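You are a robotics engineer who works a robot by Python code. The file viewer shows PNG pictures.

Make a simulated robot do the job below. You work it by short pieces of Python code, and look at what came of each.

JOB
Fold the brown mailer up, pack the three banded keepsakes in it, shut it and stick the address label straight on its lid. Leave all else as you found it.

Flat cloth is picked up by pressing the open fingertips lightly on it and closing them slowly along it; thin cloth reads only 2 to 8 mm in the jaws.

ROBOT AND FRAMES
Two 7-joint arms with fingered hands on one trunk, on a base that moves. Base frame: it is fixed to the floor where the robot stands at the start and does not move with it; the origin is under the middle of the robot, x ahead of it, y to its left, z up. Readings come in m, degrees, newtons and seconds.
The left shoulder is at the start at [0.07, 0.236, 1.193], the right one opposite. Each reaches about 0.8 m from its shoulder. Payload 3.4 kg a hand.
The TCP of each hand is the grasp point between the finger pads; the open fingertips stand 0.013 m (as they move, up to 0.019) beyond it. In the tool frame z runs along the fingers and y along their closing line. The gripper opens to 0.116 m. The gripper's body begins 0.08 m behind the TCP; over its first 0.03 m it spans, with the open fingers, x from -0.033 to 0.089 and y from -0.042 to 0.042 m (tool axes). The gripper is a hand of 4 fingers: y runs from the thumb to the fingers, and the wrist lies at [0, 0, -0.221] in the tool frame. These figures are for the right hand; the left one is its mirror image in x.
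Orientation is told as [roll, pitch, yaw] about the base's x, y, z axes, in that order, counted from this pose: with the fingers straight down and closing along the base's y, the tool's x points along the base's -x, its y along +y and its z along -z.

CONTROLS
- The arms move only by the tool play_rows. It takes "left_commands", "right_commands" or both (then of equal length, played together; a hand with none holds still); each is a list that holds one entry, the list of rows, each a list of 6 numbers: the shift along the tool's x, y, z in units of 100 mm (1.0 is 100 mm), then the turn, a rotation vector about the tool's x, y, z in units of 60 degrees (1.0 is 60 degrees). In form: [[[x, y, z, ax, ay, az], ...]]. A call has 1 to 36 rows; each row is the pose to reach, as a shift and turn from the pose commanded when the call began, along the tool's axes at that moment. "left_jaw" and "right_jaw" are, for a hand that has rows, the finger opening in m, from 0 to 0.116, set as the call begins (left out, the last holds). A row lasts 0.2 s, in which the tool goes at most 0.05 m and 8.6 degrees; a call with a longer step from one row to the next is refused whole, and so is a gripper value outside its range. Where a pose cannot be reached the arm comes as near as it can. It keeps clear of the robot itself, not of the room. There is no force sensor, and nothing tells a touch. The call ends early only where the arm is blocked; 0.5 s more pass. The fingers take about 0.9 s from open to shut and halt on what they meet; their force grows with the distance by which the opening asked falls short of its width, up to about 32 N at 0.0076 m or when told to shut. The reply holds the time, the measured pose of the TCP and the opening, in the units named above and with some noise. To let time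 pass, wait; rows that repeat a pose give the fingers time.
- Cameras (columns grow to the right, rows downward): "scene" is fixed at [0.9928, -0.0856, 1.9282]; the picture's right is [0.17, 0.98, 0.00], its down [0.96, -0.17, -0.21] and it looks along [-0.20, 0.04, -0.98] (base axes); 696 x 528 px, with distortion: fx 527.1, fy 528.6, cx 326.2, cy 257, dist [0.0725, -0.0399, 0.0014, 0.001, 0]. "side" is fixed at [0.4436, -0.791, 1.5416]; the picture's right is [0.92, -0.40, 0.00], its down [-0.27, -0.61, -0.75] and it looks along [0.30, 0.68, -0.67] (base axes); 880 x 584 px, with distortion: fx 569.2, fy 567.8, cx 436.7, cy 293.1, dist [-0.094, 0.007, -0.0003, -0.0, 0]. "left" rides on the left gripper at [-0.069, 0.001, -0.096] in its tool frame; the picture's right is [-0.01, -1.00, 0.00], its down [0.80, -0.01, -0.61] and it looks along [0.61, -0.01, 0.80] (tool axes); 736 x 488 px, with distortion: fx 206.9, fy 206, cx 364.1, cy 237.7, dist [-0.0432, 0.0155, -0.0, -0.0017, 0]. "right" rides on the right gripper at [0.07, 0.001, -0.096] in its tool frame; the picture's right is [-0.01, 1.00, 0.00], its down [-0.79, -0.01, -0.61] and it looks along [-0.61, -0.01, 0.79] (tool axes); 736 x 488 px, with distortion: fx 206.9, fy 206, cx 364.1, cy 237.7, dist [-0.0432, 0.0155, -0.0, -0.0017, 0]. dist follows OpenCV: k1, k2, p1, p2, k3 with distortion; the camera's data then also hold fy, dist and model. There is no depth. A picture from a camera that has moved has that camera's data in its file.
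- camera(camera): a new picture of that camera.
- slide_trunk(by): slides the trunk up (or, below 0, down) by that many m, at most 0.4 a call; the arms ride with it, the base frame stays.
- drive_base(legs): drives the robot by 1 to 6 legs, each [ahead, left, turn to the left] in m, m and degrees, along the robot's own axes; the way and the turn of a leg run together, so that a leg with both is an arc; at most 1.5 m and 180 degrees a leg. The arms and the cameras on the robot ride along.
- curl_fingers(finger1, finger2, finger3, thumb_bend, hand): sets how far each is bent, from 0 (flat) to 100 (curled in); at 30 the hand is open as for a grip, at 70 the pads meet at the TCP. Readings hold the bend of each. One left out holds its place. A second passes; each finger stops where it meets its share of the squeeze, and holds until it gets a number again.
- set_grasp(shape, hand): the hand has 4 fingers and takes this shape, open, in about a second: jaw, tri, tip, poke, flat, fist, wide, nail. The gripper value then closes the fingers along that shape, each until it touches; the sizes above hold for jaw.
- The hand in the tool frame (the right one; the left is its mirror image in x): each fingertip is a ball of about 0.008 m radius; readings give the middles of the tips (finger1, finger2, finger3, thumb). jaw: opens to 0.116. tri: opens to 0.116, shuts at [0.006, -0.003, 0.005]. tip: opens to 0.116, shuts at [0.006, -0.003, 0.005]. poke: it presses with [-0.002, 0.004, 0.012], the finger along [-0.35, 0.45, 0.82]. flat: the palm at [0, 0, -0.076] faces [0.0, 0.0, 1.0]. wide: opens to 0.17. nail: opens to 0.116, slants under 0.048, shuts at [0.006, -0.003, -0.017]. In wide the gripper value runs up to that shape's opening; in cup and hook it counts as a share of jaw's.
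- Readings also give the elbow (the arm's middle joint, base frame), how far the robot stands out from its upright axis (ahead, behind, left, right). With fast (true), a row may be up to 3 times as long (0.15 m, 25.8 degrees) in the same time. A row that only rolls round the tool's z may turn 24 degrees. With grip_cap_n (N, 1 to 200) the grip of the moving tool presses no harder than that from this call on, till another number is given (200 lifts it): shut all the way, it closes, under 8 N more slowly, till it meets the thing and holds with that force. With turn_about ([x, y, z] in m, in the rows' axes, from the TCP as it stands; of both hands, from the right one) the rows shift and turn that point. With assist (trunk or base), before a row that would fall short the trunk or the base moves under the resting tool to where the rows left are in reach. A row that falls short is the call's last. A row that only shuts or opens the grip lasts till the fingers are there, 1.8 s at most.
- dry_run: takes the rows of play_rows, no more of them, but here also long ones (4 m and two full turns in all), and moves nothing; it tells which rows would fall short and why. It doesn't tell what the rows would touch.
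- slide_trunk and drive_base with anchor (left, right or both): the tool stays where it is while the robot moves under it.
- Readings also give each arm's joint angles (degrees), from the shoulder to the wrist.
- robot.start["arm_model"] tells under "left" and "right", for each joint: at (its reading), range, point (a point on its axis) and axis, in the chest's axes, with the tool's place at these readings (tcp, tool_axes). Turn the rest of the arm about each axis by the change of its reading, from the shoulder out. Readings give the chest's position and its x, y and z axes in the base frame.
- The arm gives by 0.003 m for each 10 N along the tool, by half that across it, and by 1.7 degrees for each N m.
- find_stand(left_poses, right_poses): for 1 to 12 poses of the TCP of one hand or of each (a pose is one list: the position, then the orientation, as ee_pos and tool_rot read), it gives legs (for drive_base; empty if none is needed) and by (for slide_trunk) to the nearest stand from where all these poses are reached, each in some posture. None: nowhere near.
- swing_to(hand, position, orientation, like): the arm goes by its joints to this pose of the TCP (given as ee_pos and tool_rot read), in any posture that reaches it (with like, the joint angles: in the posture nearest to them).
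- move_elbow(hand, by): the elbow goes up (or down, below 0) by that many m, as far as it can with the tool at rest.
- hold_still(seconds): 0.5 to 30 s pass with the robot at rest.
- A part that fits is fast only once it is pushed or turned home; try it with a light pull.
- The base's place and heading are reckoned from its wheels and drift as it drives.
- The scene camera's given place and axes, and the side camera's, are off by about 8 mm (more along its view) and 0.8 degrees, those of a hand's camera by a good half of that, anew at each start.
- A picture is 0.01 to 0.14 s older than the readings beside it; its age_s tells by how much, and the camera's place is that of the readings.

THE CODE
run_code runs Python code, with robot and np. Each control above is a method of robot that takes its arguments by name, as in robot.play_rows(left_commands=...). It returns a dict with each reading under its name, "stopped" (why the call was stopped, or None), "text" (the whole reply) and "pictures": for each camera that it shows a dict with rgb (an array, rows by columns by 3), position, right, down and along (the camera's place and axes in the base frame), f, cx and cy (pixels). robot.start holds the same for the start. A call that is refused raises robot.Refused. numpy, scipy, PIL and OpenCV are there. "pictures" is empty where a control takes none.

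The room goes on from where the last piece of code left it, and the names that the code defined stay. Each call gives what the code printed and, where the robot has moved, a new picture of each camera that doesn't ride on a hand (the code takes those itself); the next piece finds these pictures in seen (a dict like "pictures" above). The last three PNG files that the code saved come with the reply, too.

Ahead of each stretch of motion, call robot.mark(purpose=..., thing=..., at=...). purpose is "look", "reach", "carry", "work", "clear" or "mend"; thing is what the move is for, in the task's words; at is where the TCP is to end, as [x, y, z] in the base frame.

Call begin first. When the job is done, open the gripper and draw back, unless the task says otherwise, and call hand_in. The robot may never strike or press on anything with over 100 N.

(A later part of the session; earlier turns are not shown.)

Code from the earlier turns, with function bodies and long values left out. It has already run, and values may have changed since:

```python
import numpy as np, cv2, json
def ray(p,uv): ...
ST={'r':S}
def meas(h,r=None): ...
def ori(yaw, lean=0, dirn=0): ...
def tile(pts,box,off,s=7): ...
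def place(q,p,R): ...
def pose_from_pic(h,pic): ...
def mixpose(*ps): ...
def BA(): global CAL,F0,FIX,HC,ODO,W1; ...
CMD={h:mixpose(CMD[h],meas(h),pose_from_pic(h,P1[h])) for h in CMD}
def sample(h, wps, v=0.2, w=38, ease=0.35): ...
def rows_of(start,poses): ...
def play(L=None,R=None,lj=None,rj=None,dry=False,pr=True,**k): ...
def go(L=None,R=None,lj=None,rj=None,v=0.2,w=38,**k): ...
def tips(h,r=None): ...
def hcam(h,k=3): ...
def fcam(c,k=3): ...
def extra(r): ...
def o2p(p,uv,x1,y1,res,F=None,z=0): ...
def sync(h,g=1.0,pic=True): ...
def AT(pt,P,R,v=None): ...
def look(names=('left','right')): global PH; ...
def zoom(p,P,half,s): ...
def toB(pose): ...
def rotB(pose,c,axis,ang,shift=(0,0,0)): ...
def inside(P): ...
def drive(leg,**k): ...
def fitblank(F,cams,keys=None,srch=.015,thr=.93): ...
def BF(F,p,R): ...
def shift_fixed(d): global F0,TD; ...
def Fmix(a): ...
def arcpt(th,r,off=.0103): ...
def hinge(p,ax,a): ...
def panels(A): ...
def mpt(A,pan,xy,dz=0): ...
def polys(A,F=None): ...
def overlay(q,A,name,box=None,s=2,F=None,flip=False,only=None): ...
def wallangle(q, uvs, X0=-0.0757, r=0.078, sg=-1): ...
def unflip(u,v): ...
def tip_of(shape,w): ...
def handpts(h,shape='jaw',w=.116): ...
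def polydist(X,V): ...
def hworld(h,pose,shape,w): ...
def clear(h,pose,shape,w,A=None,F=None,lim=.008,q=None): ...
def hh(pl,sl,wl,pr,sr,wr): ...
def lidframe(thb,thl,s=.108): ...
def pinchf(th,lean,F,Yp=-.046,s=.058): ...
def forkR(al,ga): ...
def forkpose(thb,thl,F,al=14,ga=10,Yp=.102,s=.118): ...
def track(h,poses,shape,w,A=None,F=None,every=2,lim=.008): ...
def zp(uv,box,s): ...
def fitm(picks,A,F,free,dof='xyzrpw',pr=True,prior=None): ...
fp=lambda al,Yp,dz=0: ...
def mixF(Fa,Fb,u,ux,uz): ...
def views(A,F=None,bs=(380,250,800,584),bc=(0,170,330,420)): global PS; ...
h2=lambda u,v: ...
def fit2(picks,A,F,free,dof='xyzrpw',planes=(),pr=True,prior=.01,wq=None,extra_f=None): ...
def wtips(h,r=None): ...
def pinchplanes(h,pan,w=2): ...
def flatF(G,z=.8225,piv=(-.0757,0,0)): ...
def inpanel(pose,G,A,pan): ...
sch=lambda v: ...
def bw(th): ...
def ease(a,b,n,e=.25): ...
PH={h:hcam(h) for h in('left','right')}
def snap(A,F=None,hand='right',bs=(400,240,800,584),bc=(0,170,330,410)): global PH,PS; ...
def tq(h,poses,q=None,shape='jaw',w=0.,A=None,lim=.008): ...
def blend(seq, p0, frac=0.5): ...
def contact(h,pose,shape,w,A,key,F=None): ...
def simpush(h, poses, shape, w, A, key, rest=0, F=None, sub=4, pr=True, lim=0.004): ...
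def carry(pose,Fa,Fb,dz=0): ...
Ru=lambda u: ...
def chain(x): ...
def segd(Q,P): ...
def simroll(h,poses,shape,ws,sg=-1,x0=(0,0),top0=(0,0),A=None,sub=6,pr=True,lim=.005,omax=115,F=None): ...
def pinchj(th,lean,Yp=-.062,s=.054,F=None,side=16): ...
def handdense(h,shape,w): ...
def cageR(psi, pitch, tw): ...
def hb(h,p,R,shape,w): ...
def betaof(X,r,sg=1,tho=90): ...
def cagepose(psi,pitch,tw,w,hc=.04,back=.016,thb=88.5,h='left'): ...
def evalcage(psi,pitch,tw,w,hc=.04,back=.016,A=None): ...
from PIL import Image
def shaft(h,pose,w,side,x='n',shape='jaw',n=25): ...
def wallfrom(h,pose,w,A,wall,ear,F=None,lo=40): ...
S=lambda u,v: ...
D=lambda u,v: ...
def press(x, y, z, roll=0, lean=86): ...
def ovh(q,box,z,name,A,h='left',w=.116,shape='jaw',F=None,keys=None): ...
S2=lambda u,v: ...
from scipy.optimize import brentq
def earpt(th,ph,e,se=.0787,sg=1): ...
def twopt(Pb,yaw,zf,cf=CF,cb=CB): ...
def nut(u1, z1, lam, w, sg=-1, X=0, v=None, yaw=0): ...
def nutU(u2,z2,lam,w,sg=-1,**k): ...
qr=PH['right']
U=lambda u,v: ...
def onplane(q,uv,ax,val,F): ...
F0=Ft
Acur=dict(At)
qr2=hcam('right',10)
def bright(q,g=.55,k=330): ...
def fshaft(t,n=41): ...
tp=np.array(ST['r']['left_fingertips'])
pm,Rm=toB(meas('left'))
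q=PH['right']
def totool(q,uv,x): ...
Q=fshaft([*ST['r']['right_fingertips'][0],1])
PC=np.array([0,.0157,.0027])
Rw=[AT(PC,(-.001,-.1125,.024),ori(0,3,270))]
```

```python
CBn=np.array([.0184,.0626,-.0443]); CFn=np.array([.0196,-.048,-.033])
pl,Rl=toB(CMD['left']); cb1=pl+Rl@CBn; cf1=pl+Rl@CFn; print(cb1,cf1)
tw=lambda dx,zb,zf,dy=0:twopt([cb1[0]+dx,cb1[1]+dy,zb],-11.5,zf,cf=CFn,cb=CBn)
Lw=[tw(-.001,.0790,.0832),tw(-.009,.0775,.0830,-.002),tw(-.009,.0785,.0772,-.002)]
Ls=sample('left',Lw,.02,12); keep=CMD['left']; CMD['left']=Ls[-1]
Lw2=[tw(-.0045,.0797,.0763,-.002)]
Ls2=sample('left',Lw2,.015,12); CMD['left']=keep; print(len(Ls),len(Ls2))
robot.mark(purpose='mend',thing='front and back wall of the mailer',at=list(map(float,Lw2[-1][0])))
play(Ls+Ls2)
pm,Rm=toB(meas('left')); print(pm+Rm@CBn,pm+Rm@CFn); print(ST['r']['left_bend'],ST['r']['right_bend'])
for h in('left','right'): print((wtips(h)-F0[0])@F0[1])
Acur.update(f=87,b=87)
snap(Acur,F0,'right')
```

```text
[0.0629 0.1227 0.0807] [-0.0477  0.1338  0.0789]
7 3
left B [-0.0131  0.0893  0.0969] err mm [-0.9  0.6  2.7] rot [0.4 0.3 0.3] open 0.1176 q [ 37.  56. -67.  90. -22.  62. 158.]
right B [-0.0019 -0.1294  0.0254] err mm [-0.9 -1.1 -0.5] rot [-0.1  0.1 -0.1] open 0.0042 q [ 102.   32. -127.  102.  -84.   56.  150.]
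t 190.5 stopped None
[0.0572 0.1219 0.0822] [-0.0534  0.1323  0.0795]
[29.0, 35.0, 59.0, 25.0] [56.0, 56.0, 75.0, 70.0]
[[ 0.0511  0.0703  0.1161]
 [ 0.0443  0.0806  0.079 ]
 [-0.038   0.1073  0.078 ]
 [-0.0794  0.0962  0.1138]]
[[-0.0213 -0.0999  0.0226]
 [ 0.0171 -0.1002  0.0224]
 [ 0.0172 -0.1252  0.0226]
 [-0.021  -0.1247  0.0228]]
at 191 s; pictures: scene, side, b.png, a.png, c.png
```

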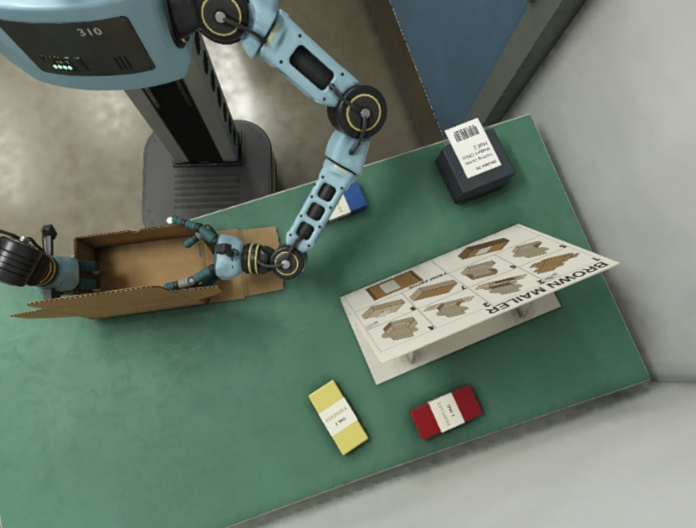

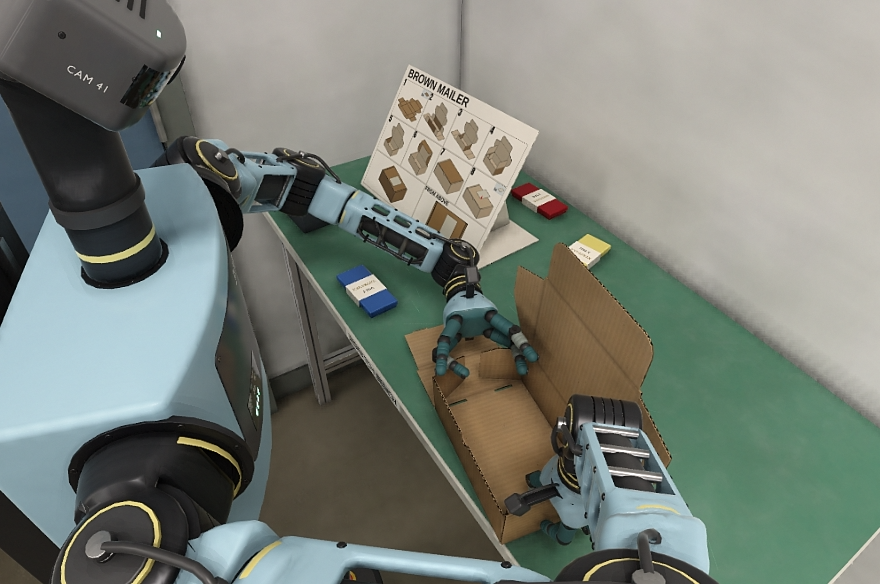

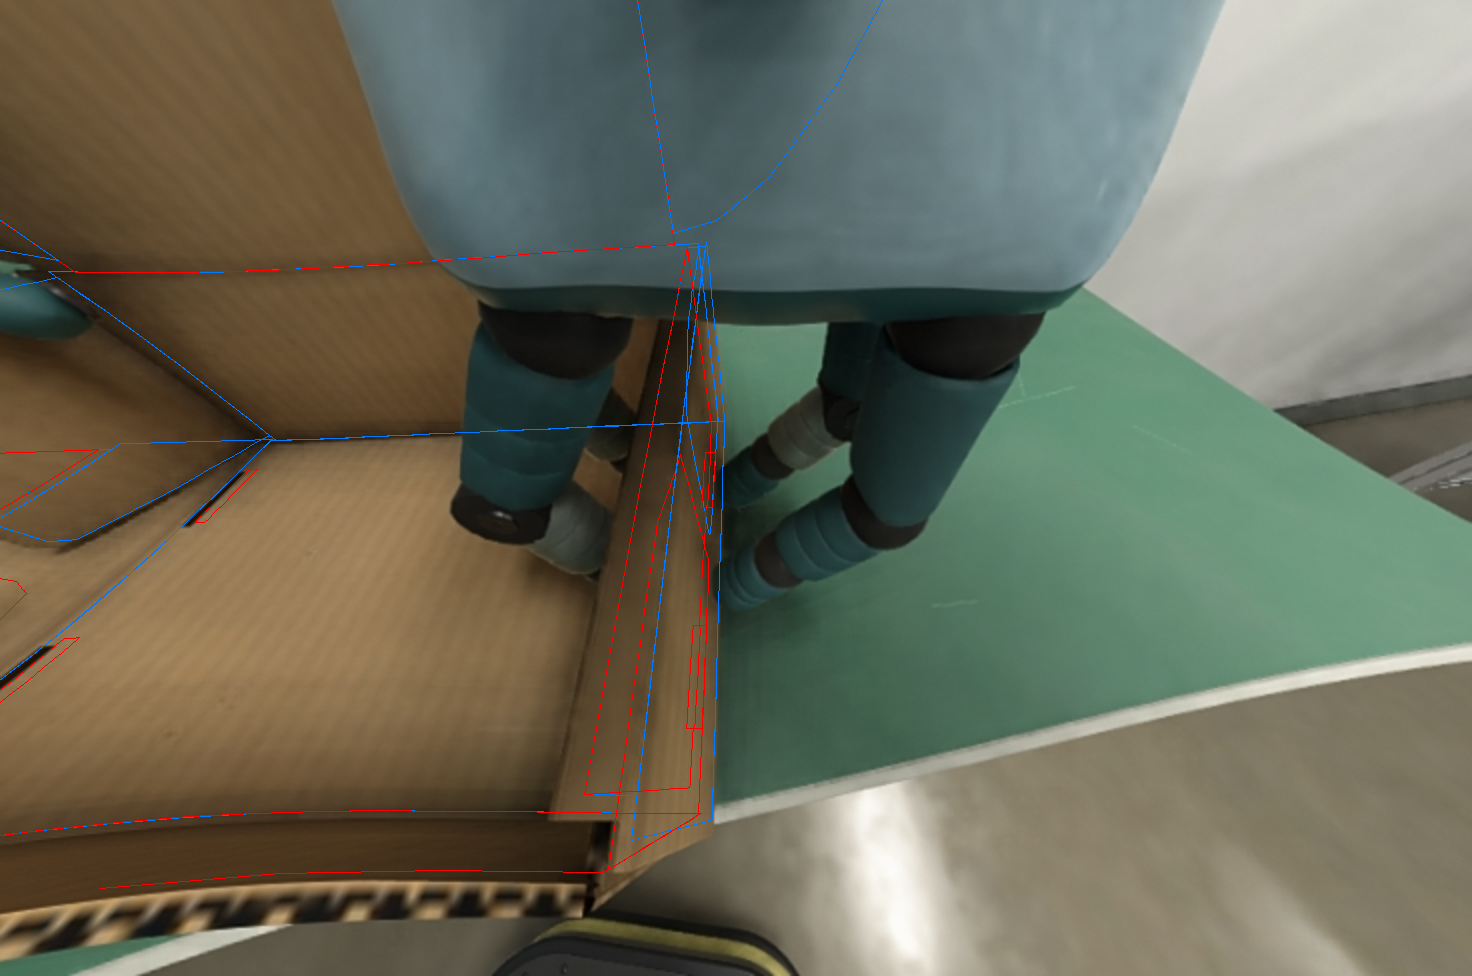

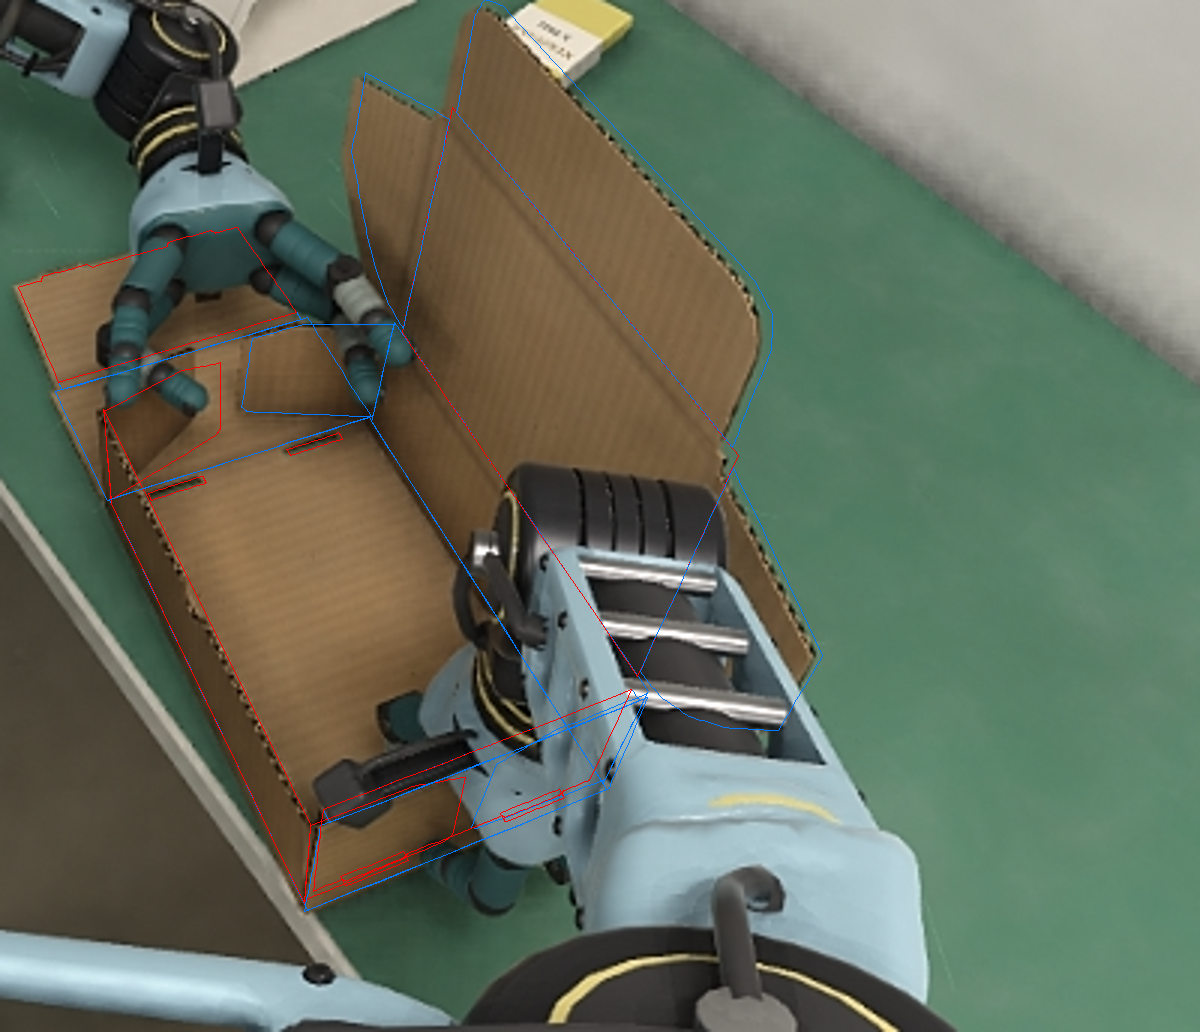

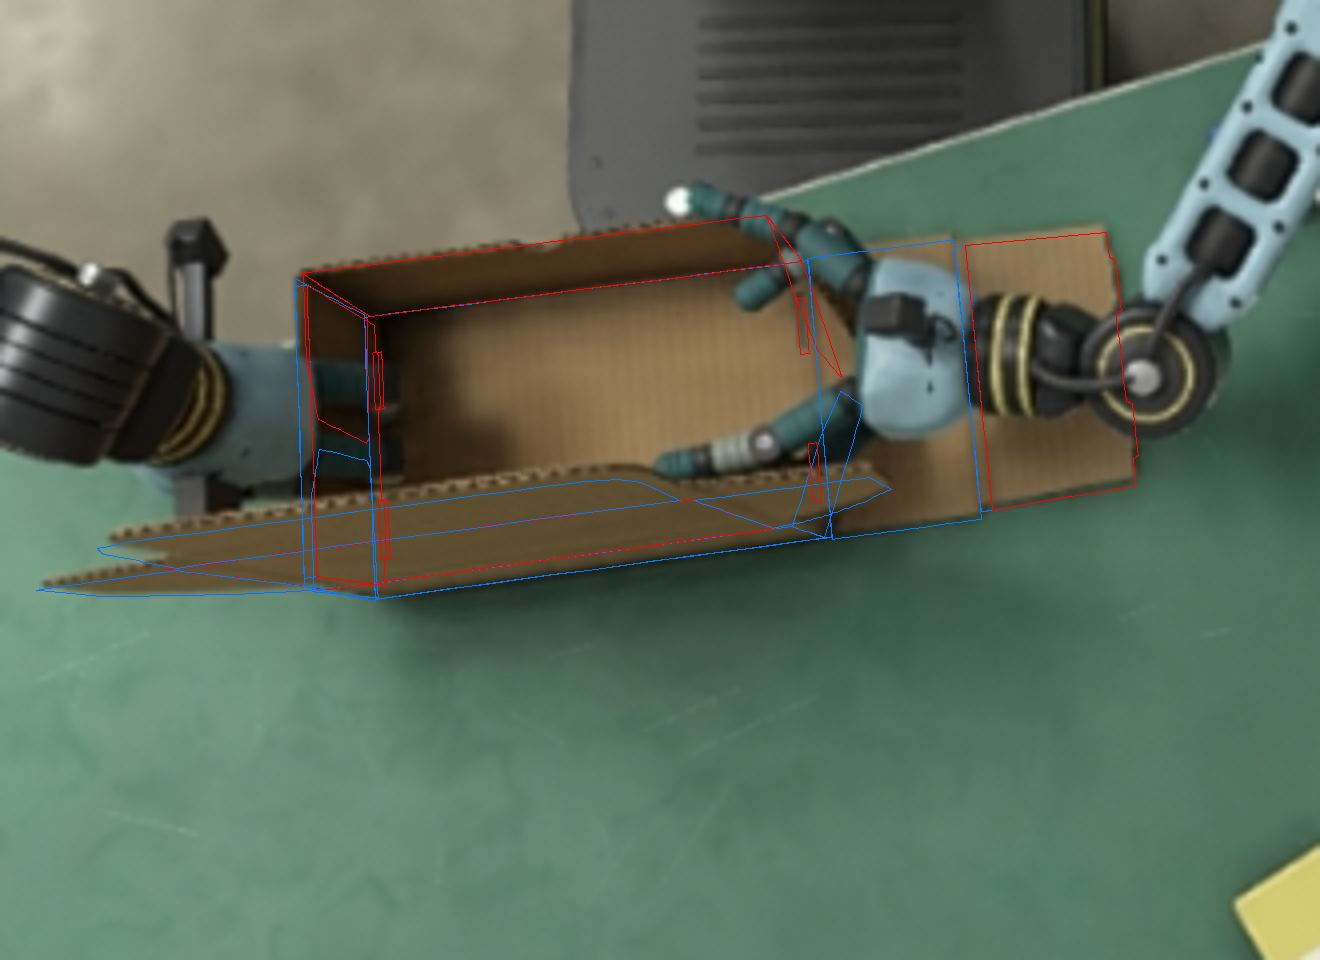

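```python
q_before=bright(hcam('left',8),.6,330)
PC=np.array([0,.017,.003]); pr_,Rr_=toB(CMD['right']); pc=pr_+Rr_@PC; print(pc)
Rw=[AT(PC,pc+[0,0,-.001],ori(0,8.5,270)),AT(PC,pc+[0,0,-.012],ori(0,9,270))]
robot.mark(purpose='work',thing='right side wall of the mailer',at=list(map(float,Rw[-1][0])))
play(None,sample('right',Rw,.02,20),rj=0.0,grip_cap_n=10)
print(ST['r']['left_bend'],ST['r'].get('right_bend'))
for h in('left','right'): print((wtips(h)-F0[0])@F0[1])
snap(Acur,F0,'right')
q_after=bright(hcam('left',8),.6,330)
Image.fromarray(np.r_[q_before['rgb'][140:220,250:400],q_after['rgb'][140:220,250:400]]).resize((1200,1280),Image.BICUBIC).save('c.png')
```

```text
[-0.001  -0.1112  0.0238]
left B [-0.0136  0.0889  0.097 ] err mm [-1.4  0.2  2.8] rot [0.2 0.2 0.2] open 0.1176 q [ 37.  55. -67.  89. -22.  62. 158.]
right B [-0.0018 -0.1282  0.0178] err mm [-0.8  0.3  5.7] rot [ 0.3 -0.3 -0.1] open 0.0038 q [  99.   36. -126.  102.  -83.   51.  144.]
t 192.1 stopped None
[29.0, 35.0, 59.0, 25.0] [57.0, 57.0, 77.0, 70.0]
[[ 0.0506  0.0698  0.1163]
 [ 0.0438  0.08    0.0792]
 [-0.0364  0.1059  0.0786]
 [-0.0799  0.0959  0.1138]]
[[-0.0216 -0.1013  0.0197]
 [ 0.0166 -0.1015  0.0196]
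 [ 0.0168 -0.1218  0.0181]
 [-0.021  -0.1213  0.0175]]
at 192 s; pictures: scene, side, b.png, a.png, c.png
```

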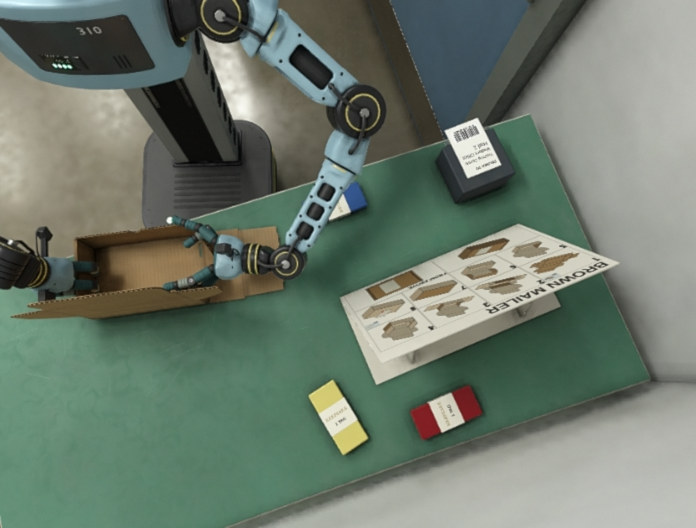

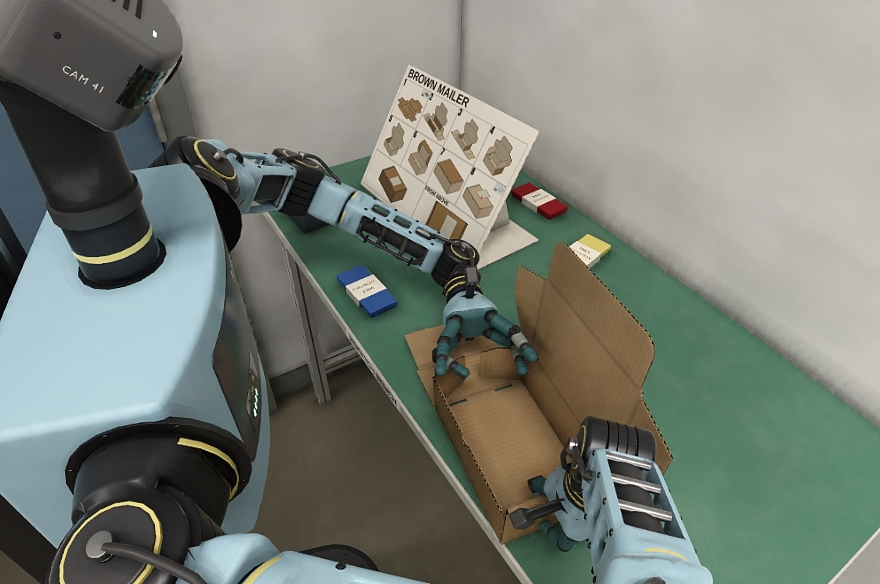

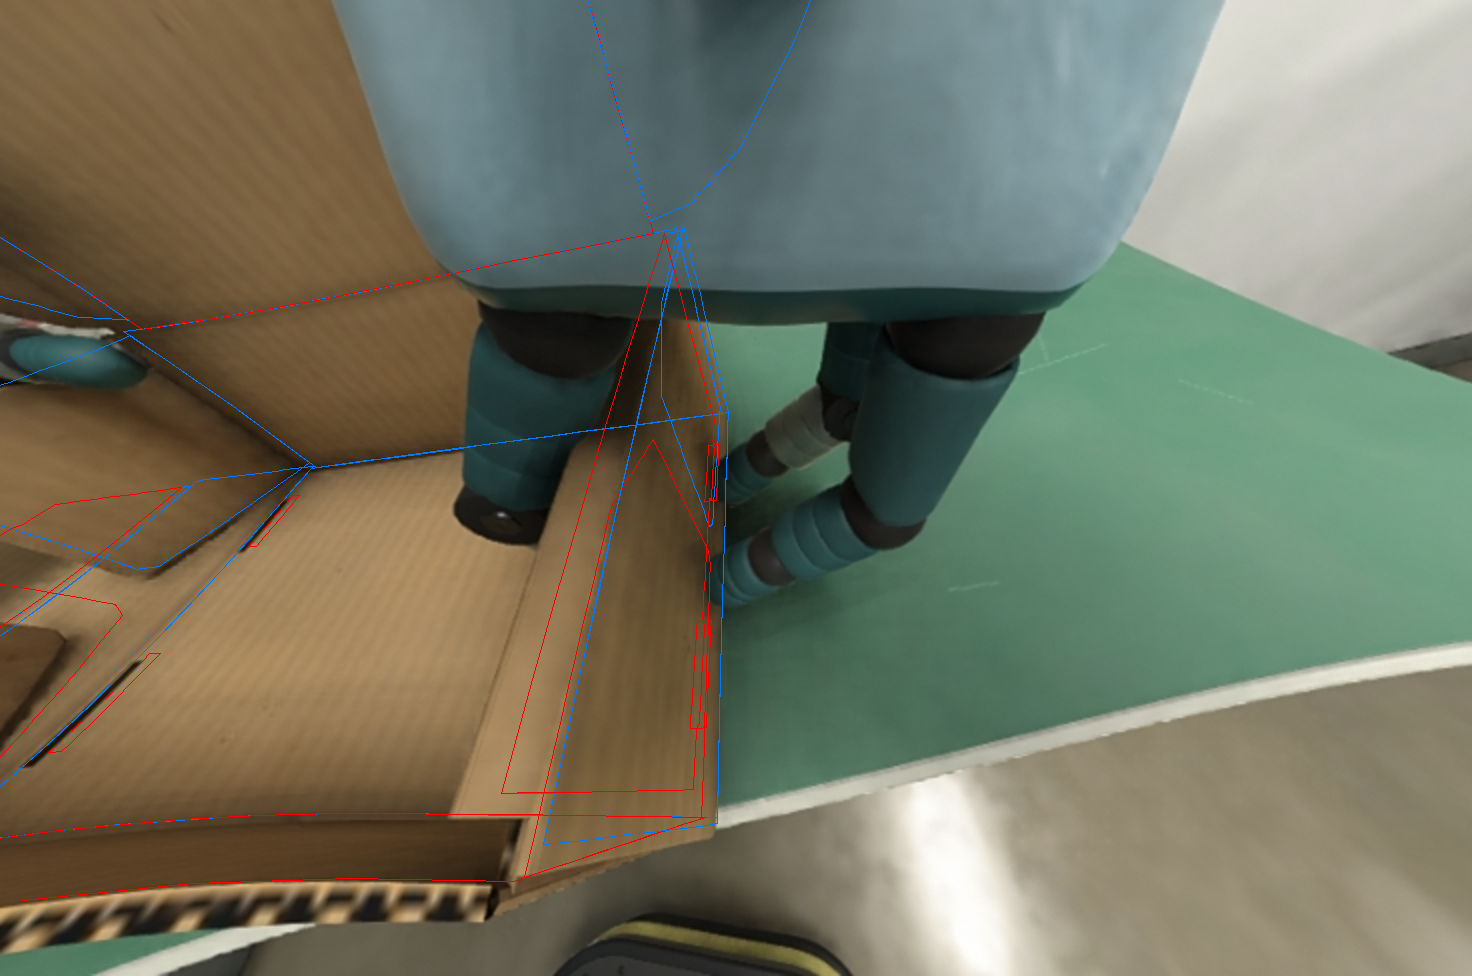

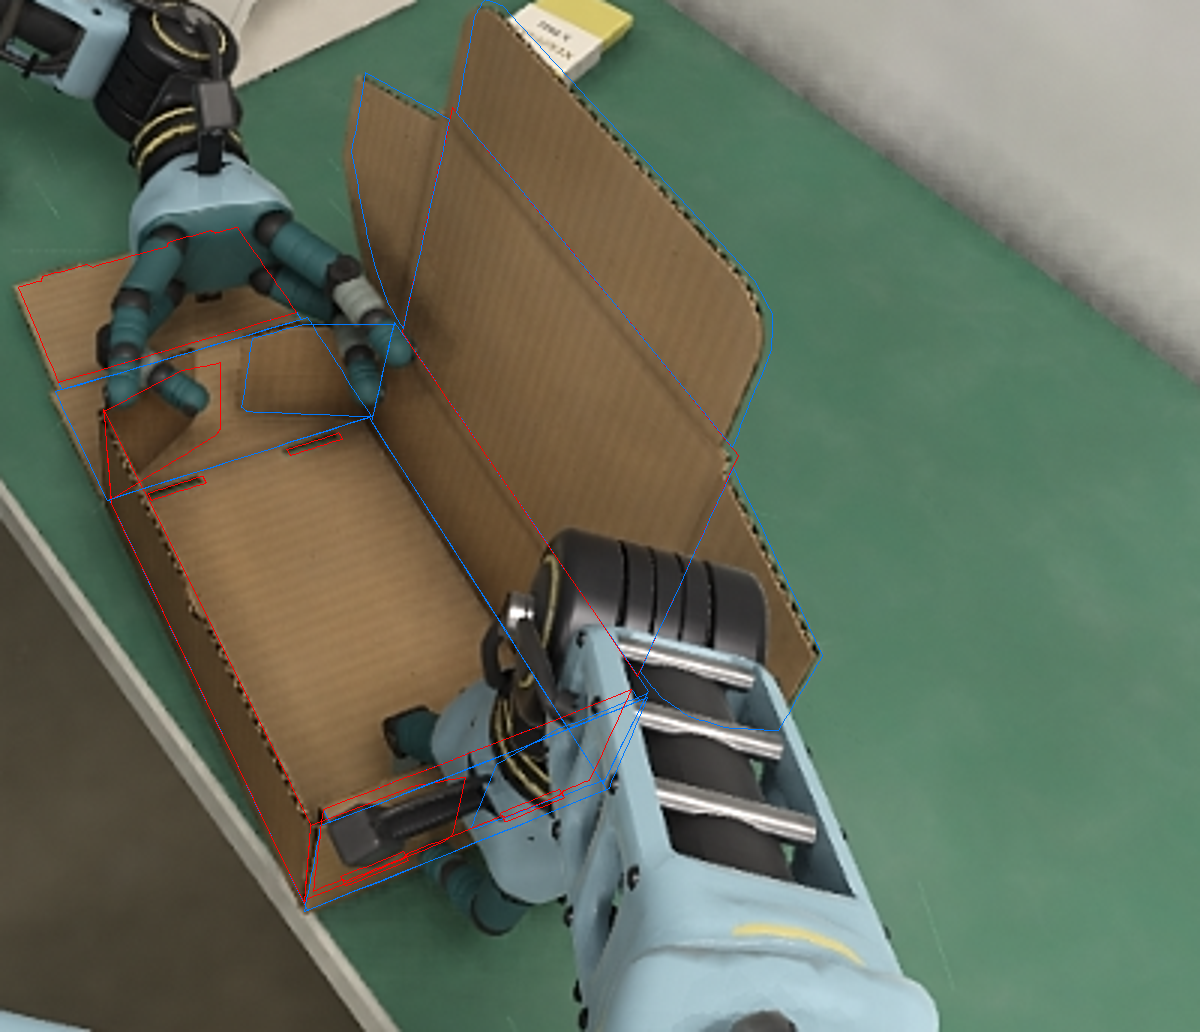

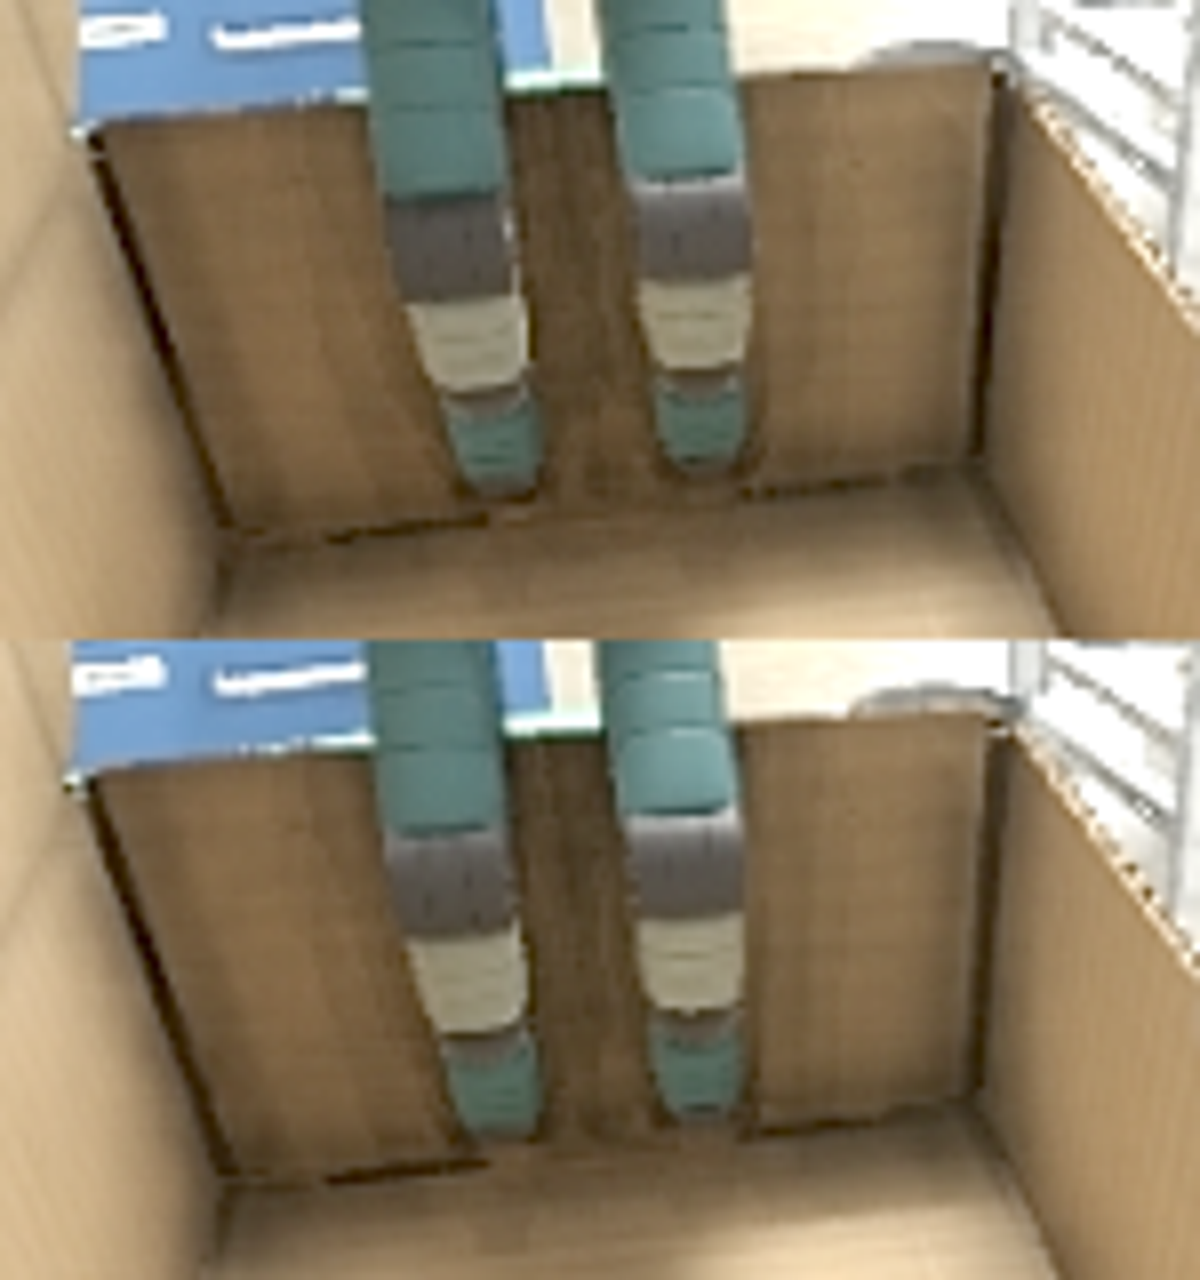

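```python
qr3=hcam('right',10)
bx3=(450,10,530,110)
overlay(bright(qr3,.7,330),Acur,'a.png',bx3,12,F=F0,flip=True,only=['none'])
bx1=(400,10,480,110)
overlay(bright(qr,.7,330),Acur,'b.png',bx1,12,F=F0,flip=True,only=['none'])
bx2=(310,10,390,110)
overlay(bright(qr2,.7,330),Acur,'c.png',bx2,12,F=F0,flip=True,only=['none'])
for q in(qr,qr2,qr3): print((q['position']-F0[0])@F0[1])
```

```text
[-0.0736 -0.1305  0.136 ]
[-0.074  -0.0891  0.1335]
[-0.0742 -0.1446  0.1256]
at 192 s; pictures: a.png, b.png, c.png
```

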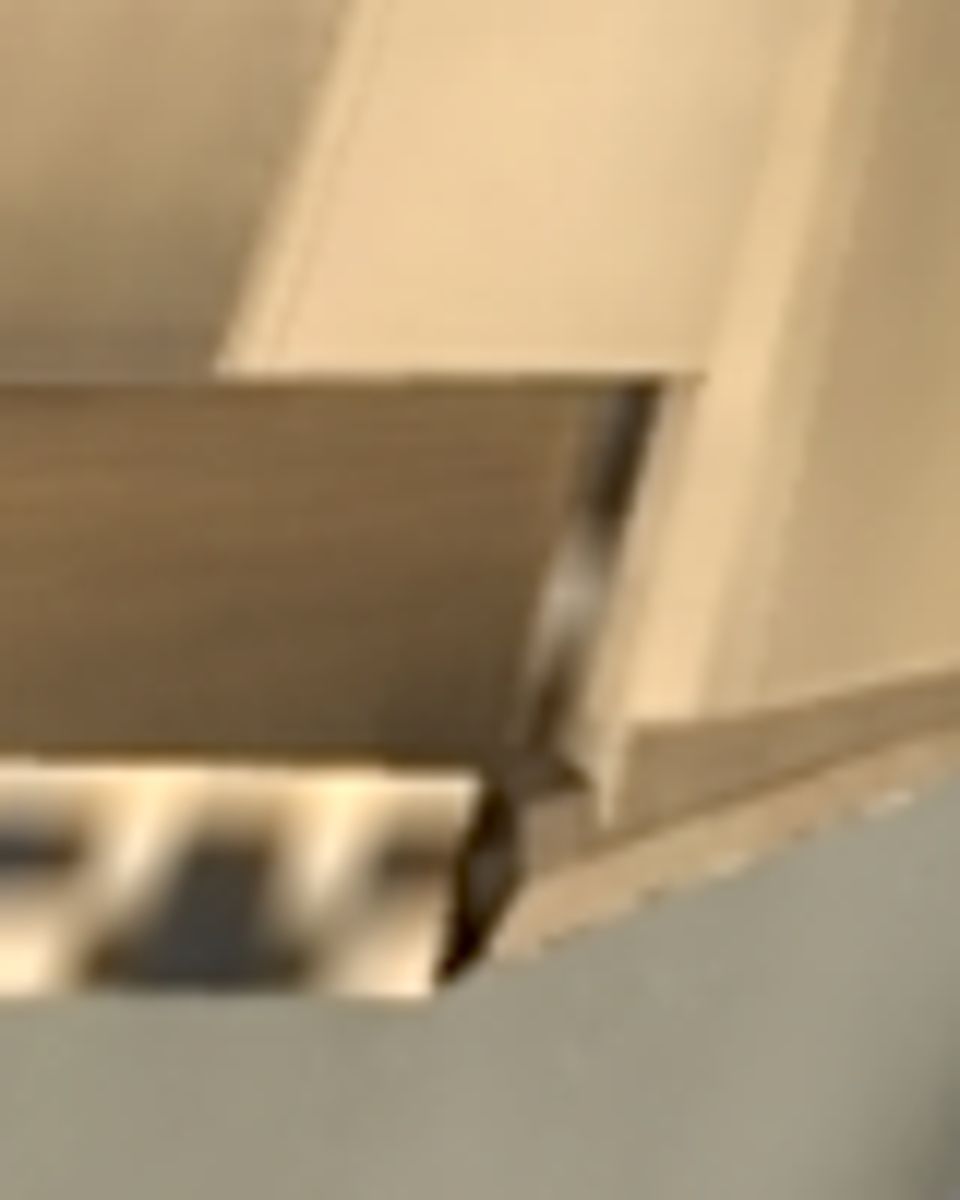

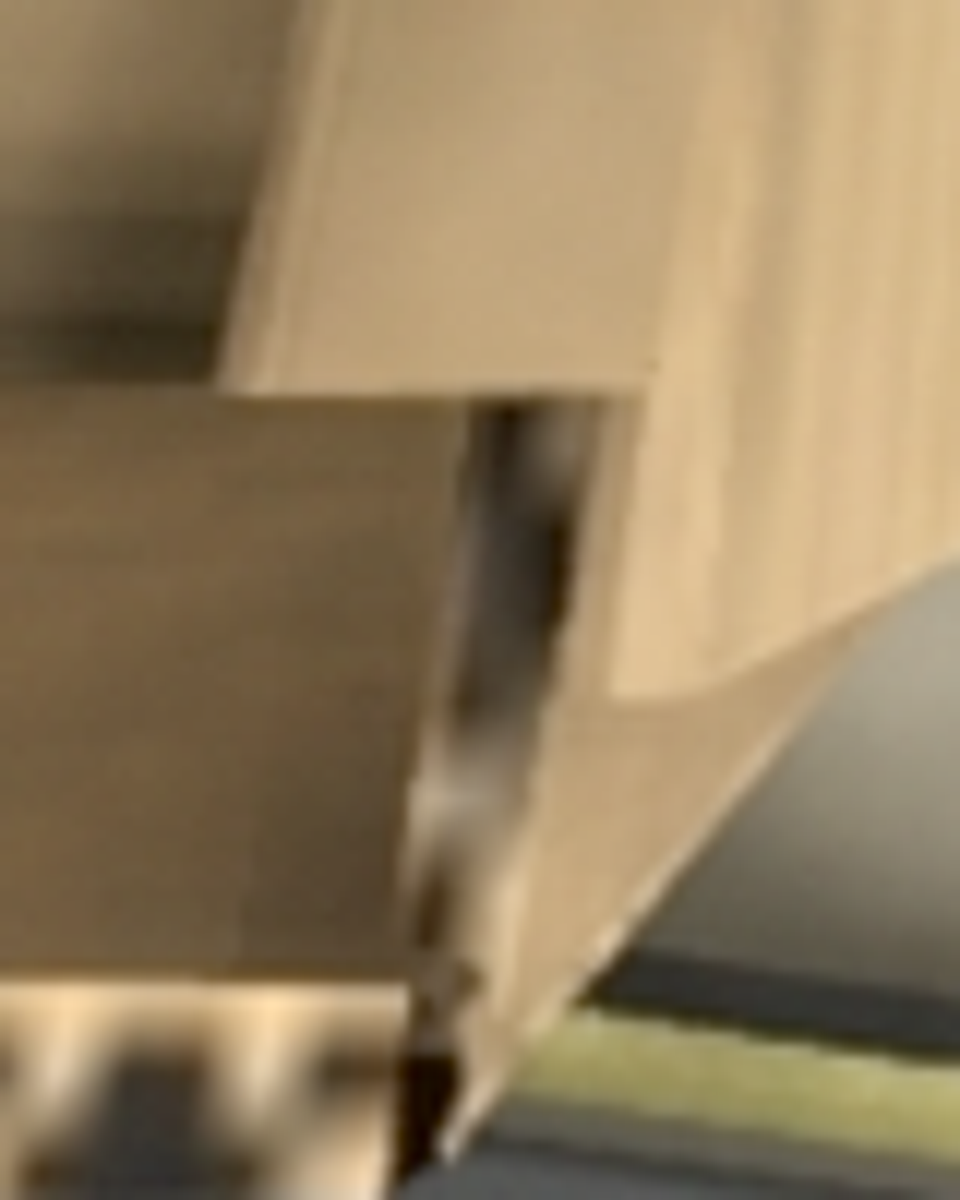

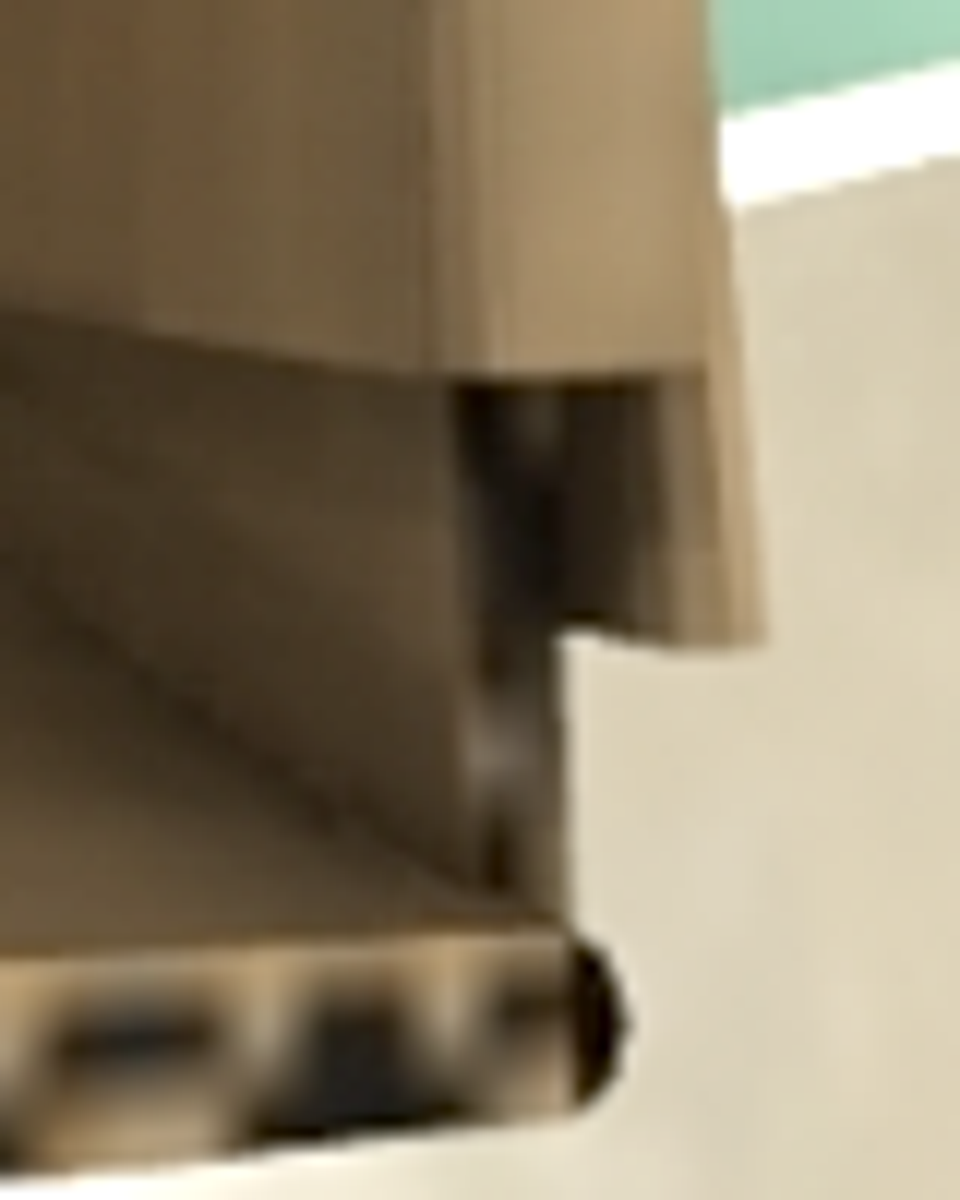

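```python
def UU(u,v,bx,s=12): return zp(((bx[2]-bx[0])*s-1-u,(bx[3]-bx[1])*s-1-v),bx,s)
def ang(q,uv): d=ray(q,uv)[0]@F0[1]; return d[1]/-d[2],(q['position']-F0[0])@F0[1]
obs=[(qr,bx1,(285,390),(648,390)),(qr2,bx2,(505,375),(705,370)),(qr3,bx3,(275,370),(705,372))]
for z0 in(.078,.080,.082):
    e=[]
    for q,bx,a,b in obs:
        ta,c=ang(q,UU(*a,bx)); tb,_=ang(q,UU(*b,bx)); Yb=c[1]+tb*(c[2]-z0); e.append((ta,c[1]+ta*(c[2]-z0)-Yb,Yb))
    M=np.array([[1,e[0][0]],[1,e[1][0]]]); w,dz=np.linalg.solve(M,[e[0][1],e[1][1]]); L=np.hypot(w,dz)
    al=brentq(lambda a:L*np.cos(a)+e[2][0]*L*np.sin(a)-e[2][1],-.8,np.arctan(e[2][0])) if e[2][1]<L*np.hypot(1,e[2][0]) else np.nan
    print(z0,np.round(e,4).tolist(),'w %.4f dz %.4f L %.4f tilt %.0f'%(w,dz,L,np.degrees(np.arctan2(dz,w))),'after',np.degrees(al))
```

```text
0.078 [[0.3539, 0.0068, -0.1168], [-0.4338, 0.0044, -0.1176], [0.7874, 0.0081, -0.1152]] w 0.0057 dz 0.0032 L 0.0065 tilt 29 after 25.270760061162562
0.08 [[0.3539, 0.0066, -0.1172], [-0.4338, 0.0042, -0.1165], [0.7874, 0.0078, -0.1165]] w 0.0055 dz 0.0031 L 0.0063 tilt 29 after 23.385313165104197
0.082 [[0.3539, 0.0064, -0.1177], [-0.4338, 0.004, -0.1155], [0.7874, 0.0074, -0.1177]] w 0.0053 dz 0.0030 L 0.0061 tilt 29 after 21.592580217626118
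at 192 s; pictures: none, as the robot has not moved
```

```python
pr_,Rr_=toB(CMD['right']); pc=pr_+Rr_@PC; print(pc)
Rw=[AT(PC,pc+[0,0,-.0085],ori(0,10,270))]
robot.mark(purpose='work',thing='right side wall of the mailer',at=list(map(float,Rw[-1][0])))
play(None,sample('right',Rw,.02,20))
print(ST['r']['left_bend'],ST['r'].get('right_bend'))
for h in('left','right'): print((wtips(h)-F0[0])@F0[1])
snap(Acur,F0,'right')
qr4=hcam('right',10); print((qr4['position']-F0[0])@F0[1])
overlay(bright(qr4,.7,330),Acur,'a.png',(460,10,540,110),12,F=F0,flip=True,only=['none'])
q_before=q_after; q_after=bright(hcam('left',8),.6,330)
Image.fromarray(np.r_[q_before['rgb'][140:220,250:400],q_after['rgb'][140:220,250:400]]).resize((1200,1280),Image.BICUBIC).save('c.png')
```

```text
[-0.001  -0.1112  0.0118]
left B [-0.0156  0.0897  0.0973] err mm [-3.4  1.   3.1] rot [0.2 0.1 0.1] open 0.1176 q [ 37.  55. -67.  89. -22.  63. 158.]
right B [-0.001  -0.1301  0.0162] err mm [-0.  -1.6 12.9] rot [-0.3 -0.2 -0.2] open 0.0044 q [  98.   36. -125.  101.  -82.   51.  143.]
t 193.2 stopped None
[29.0, 35.0, 59.0, 25.0] [57.0, 57.0, 77.0, 70.0]
[[ 0.0485  0.0705  0.1167]
 [ 0.0418  0.0807  0.0796]
 [-0.0383  0.1068  0.0789]
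 [-0.082   0.0969  0.114 ]]
[[-0.0208 -0.1032  0.0183]
 [ 0.0186 -0.1025  0.018 ]
 [ 0.0179 -0.1231  0.0174]
 [-0.0202 -0.1232  0.016 ]]
[-0.0741 -0.1463  0.1238]
at 194 s; pictures: scene, side, b.png, a.png, c.png
```

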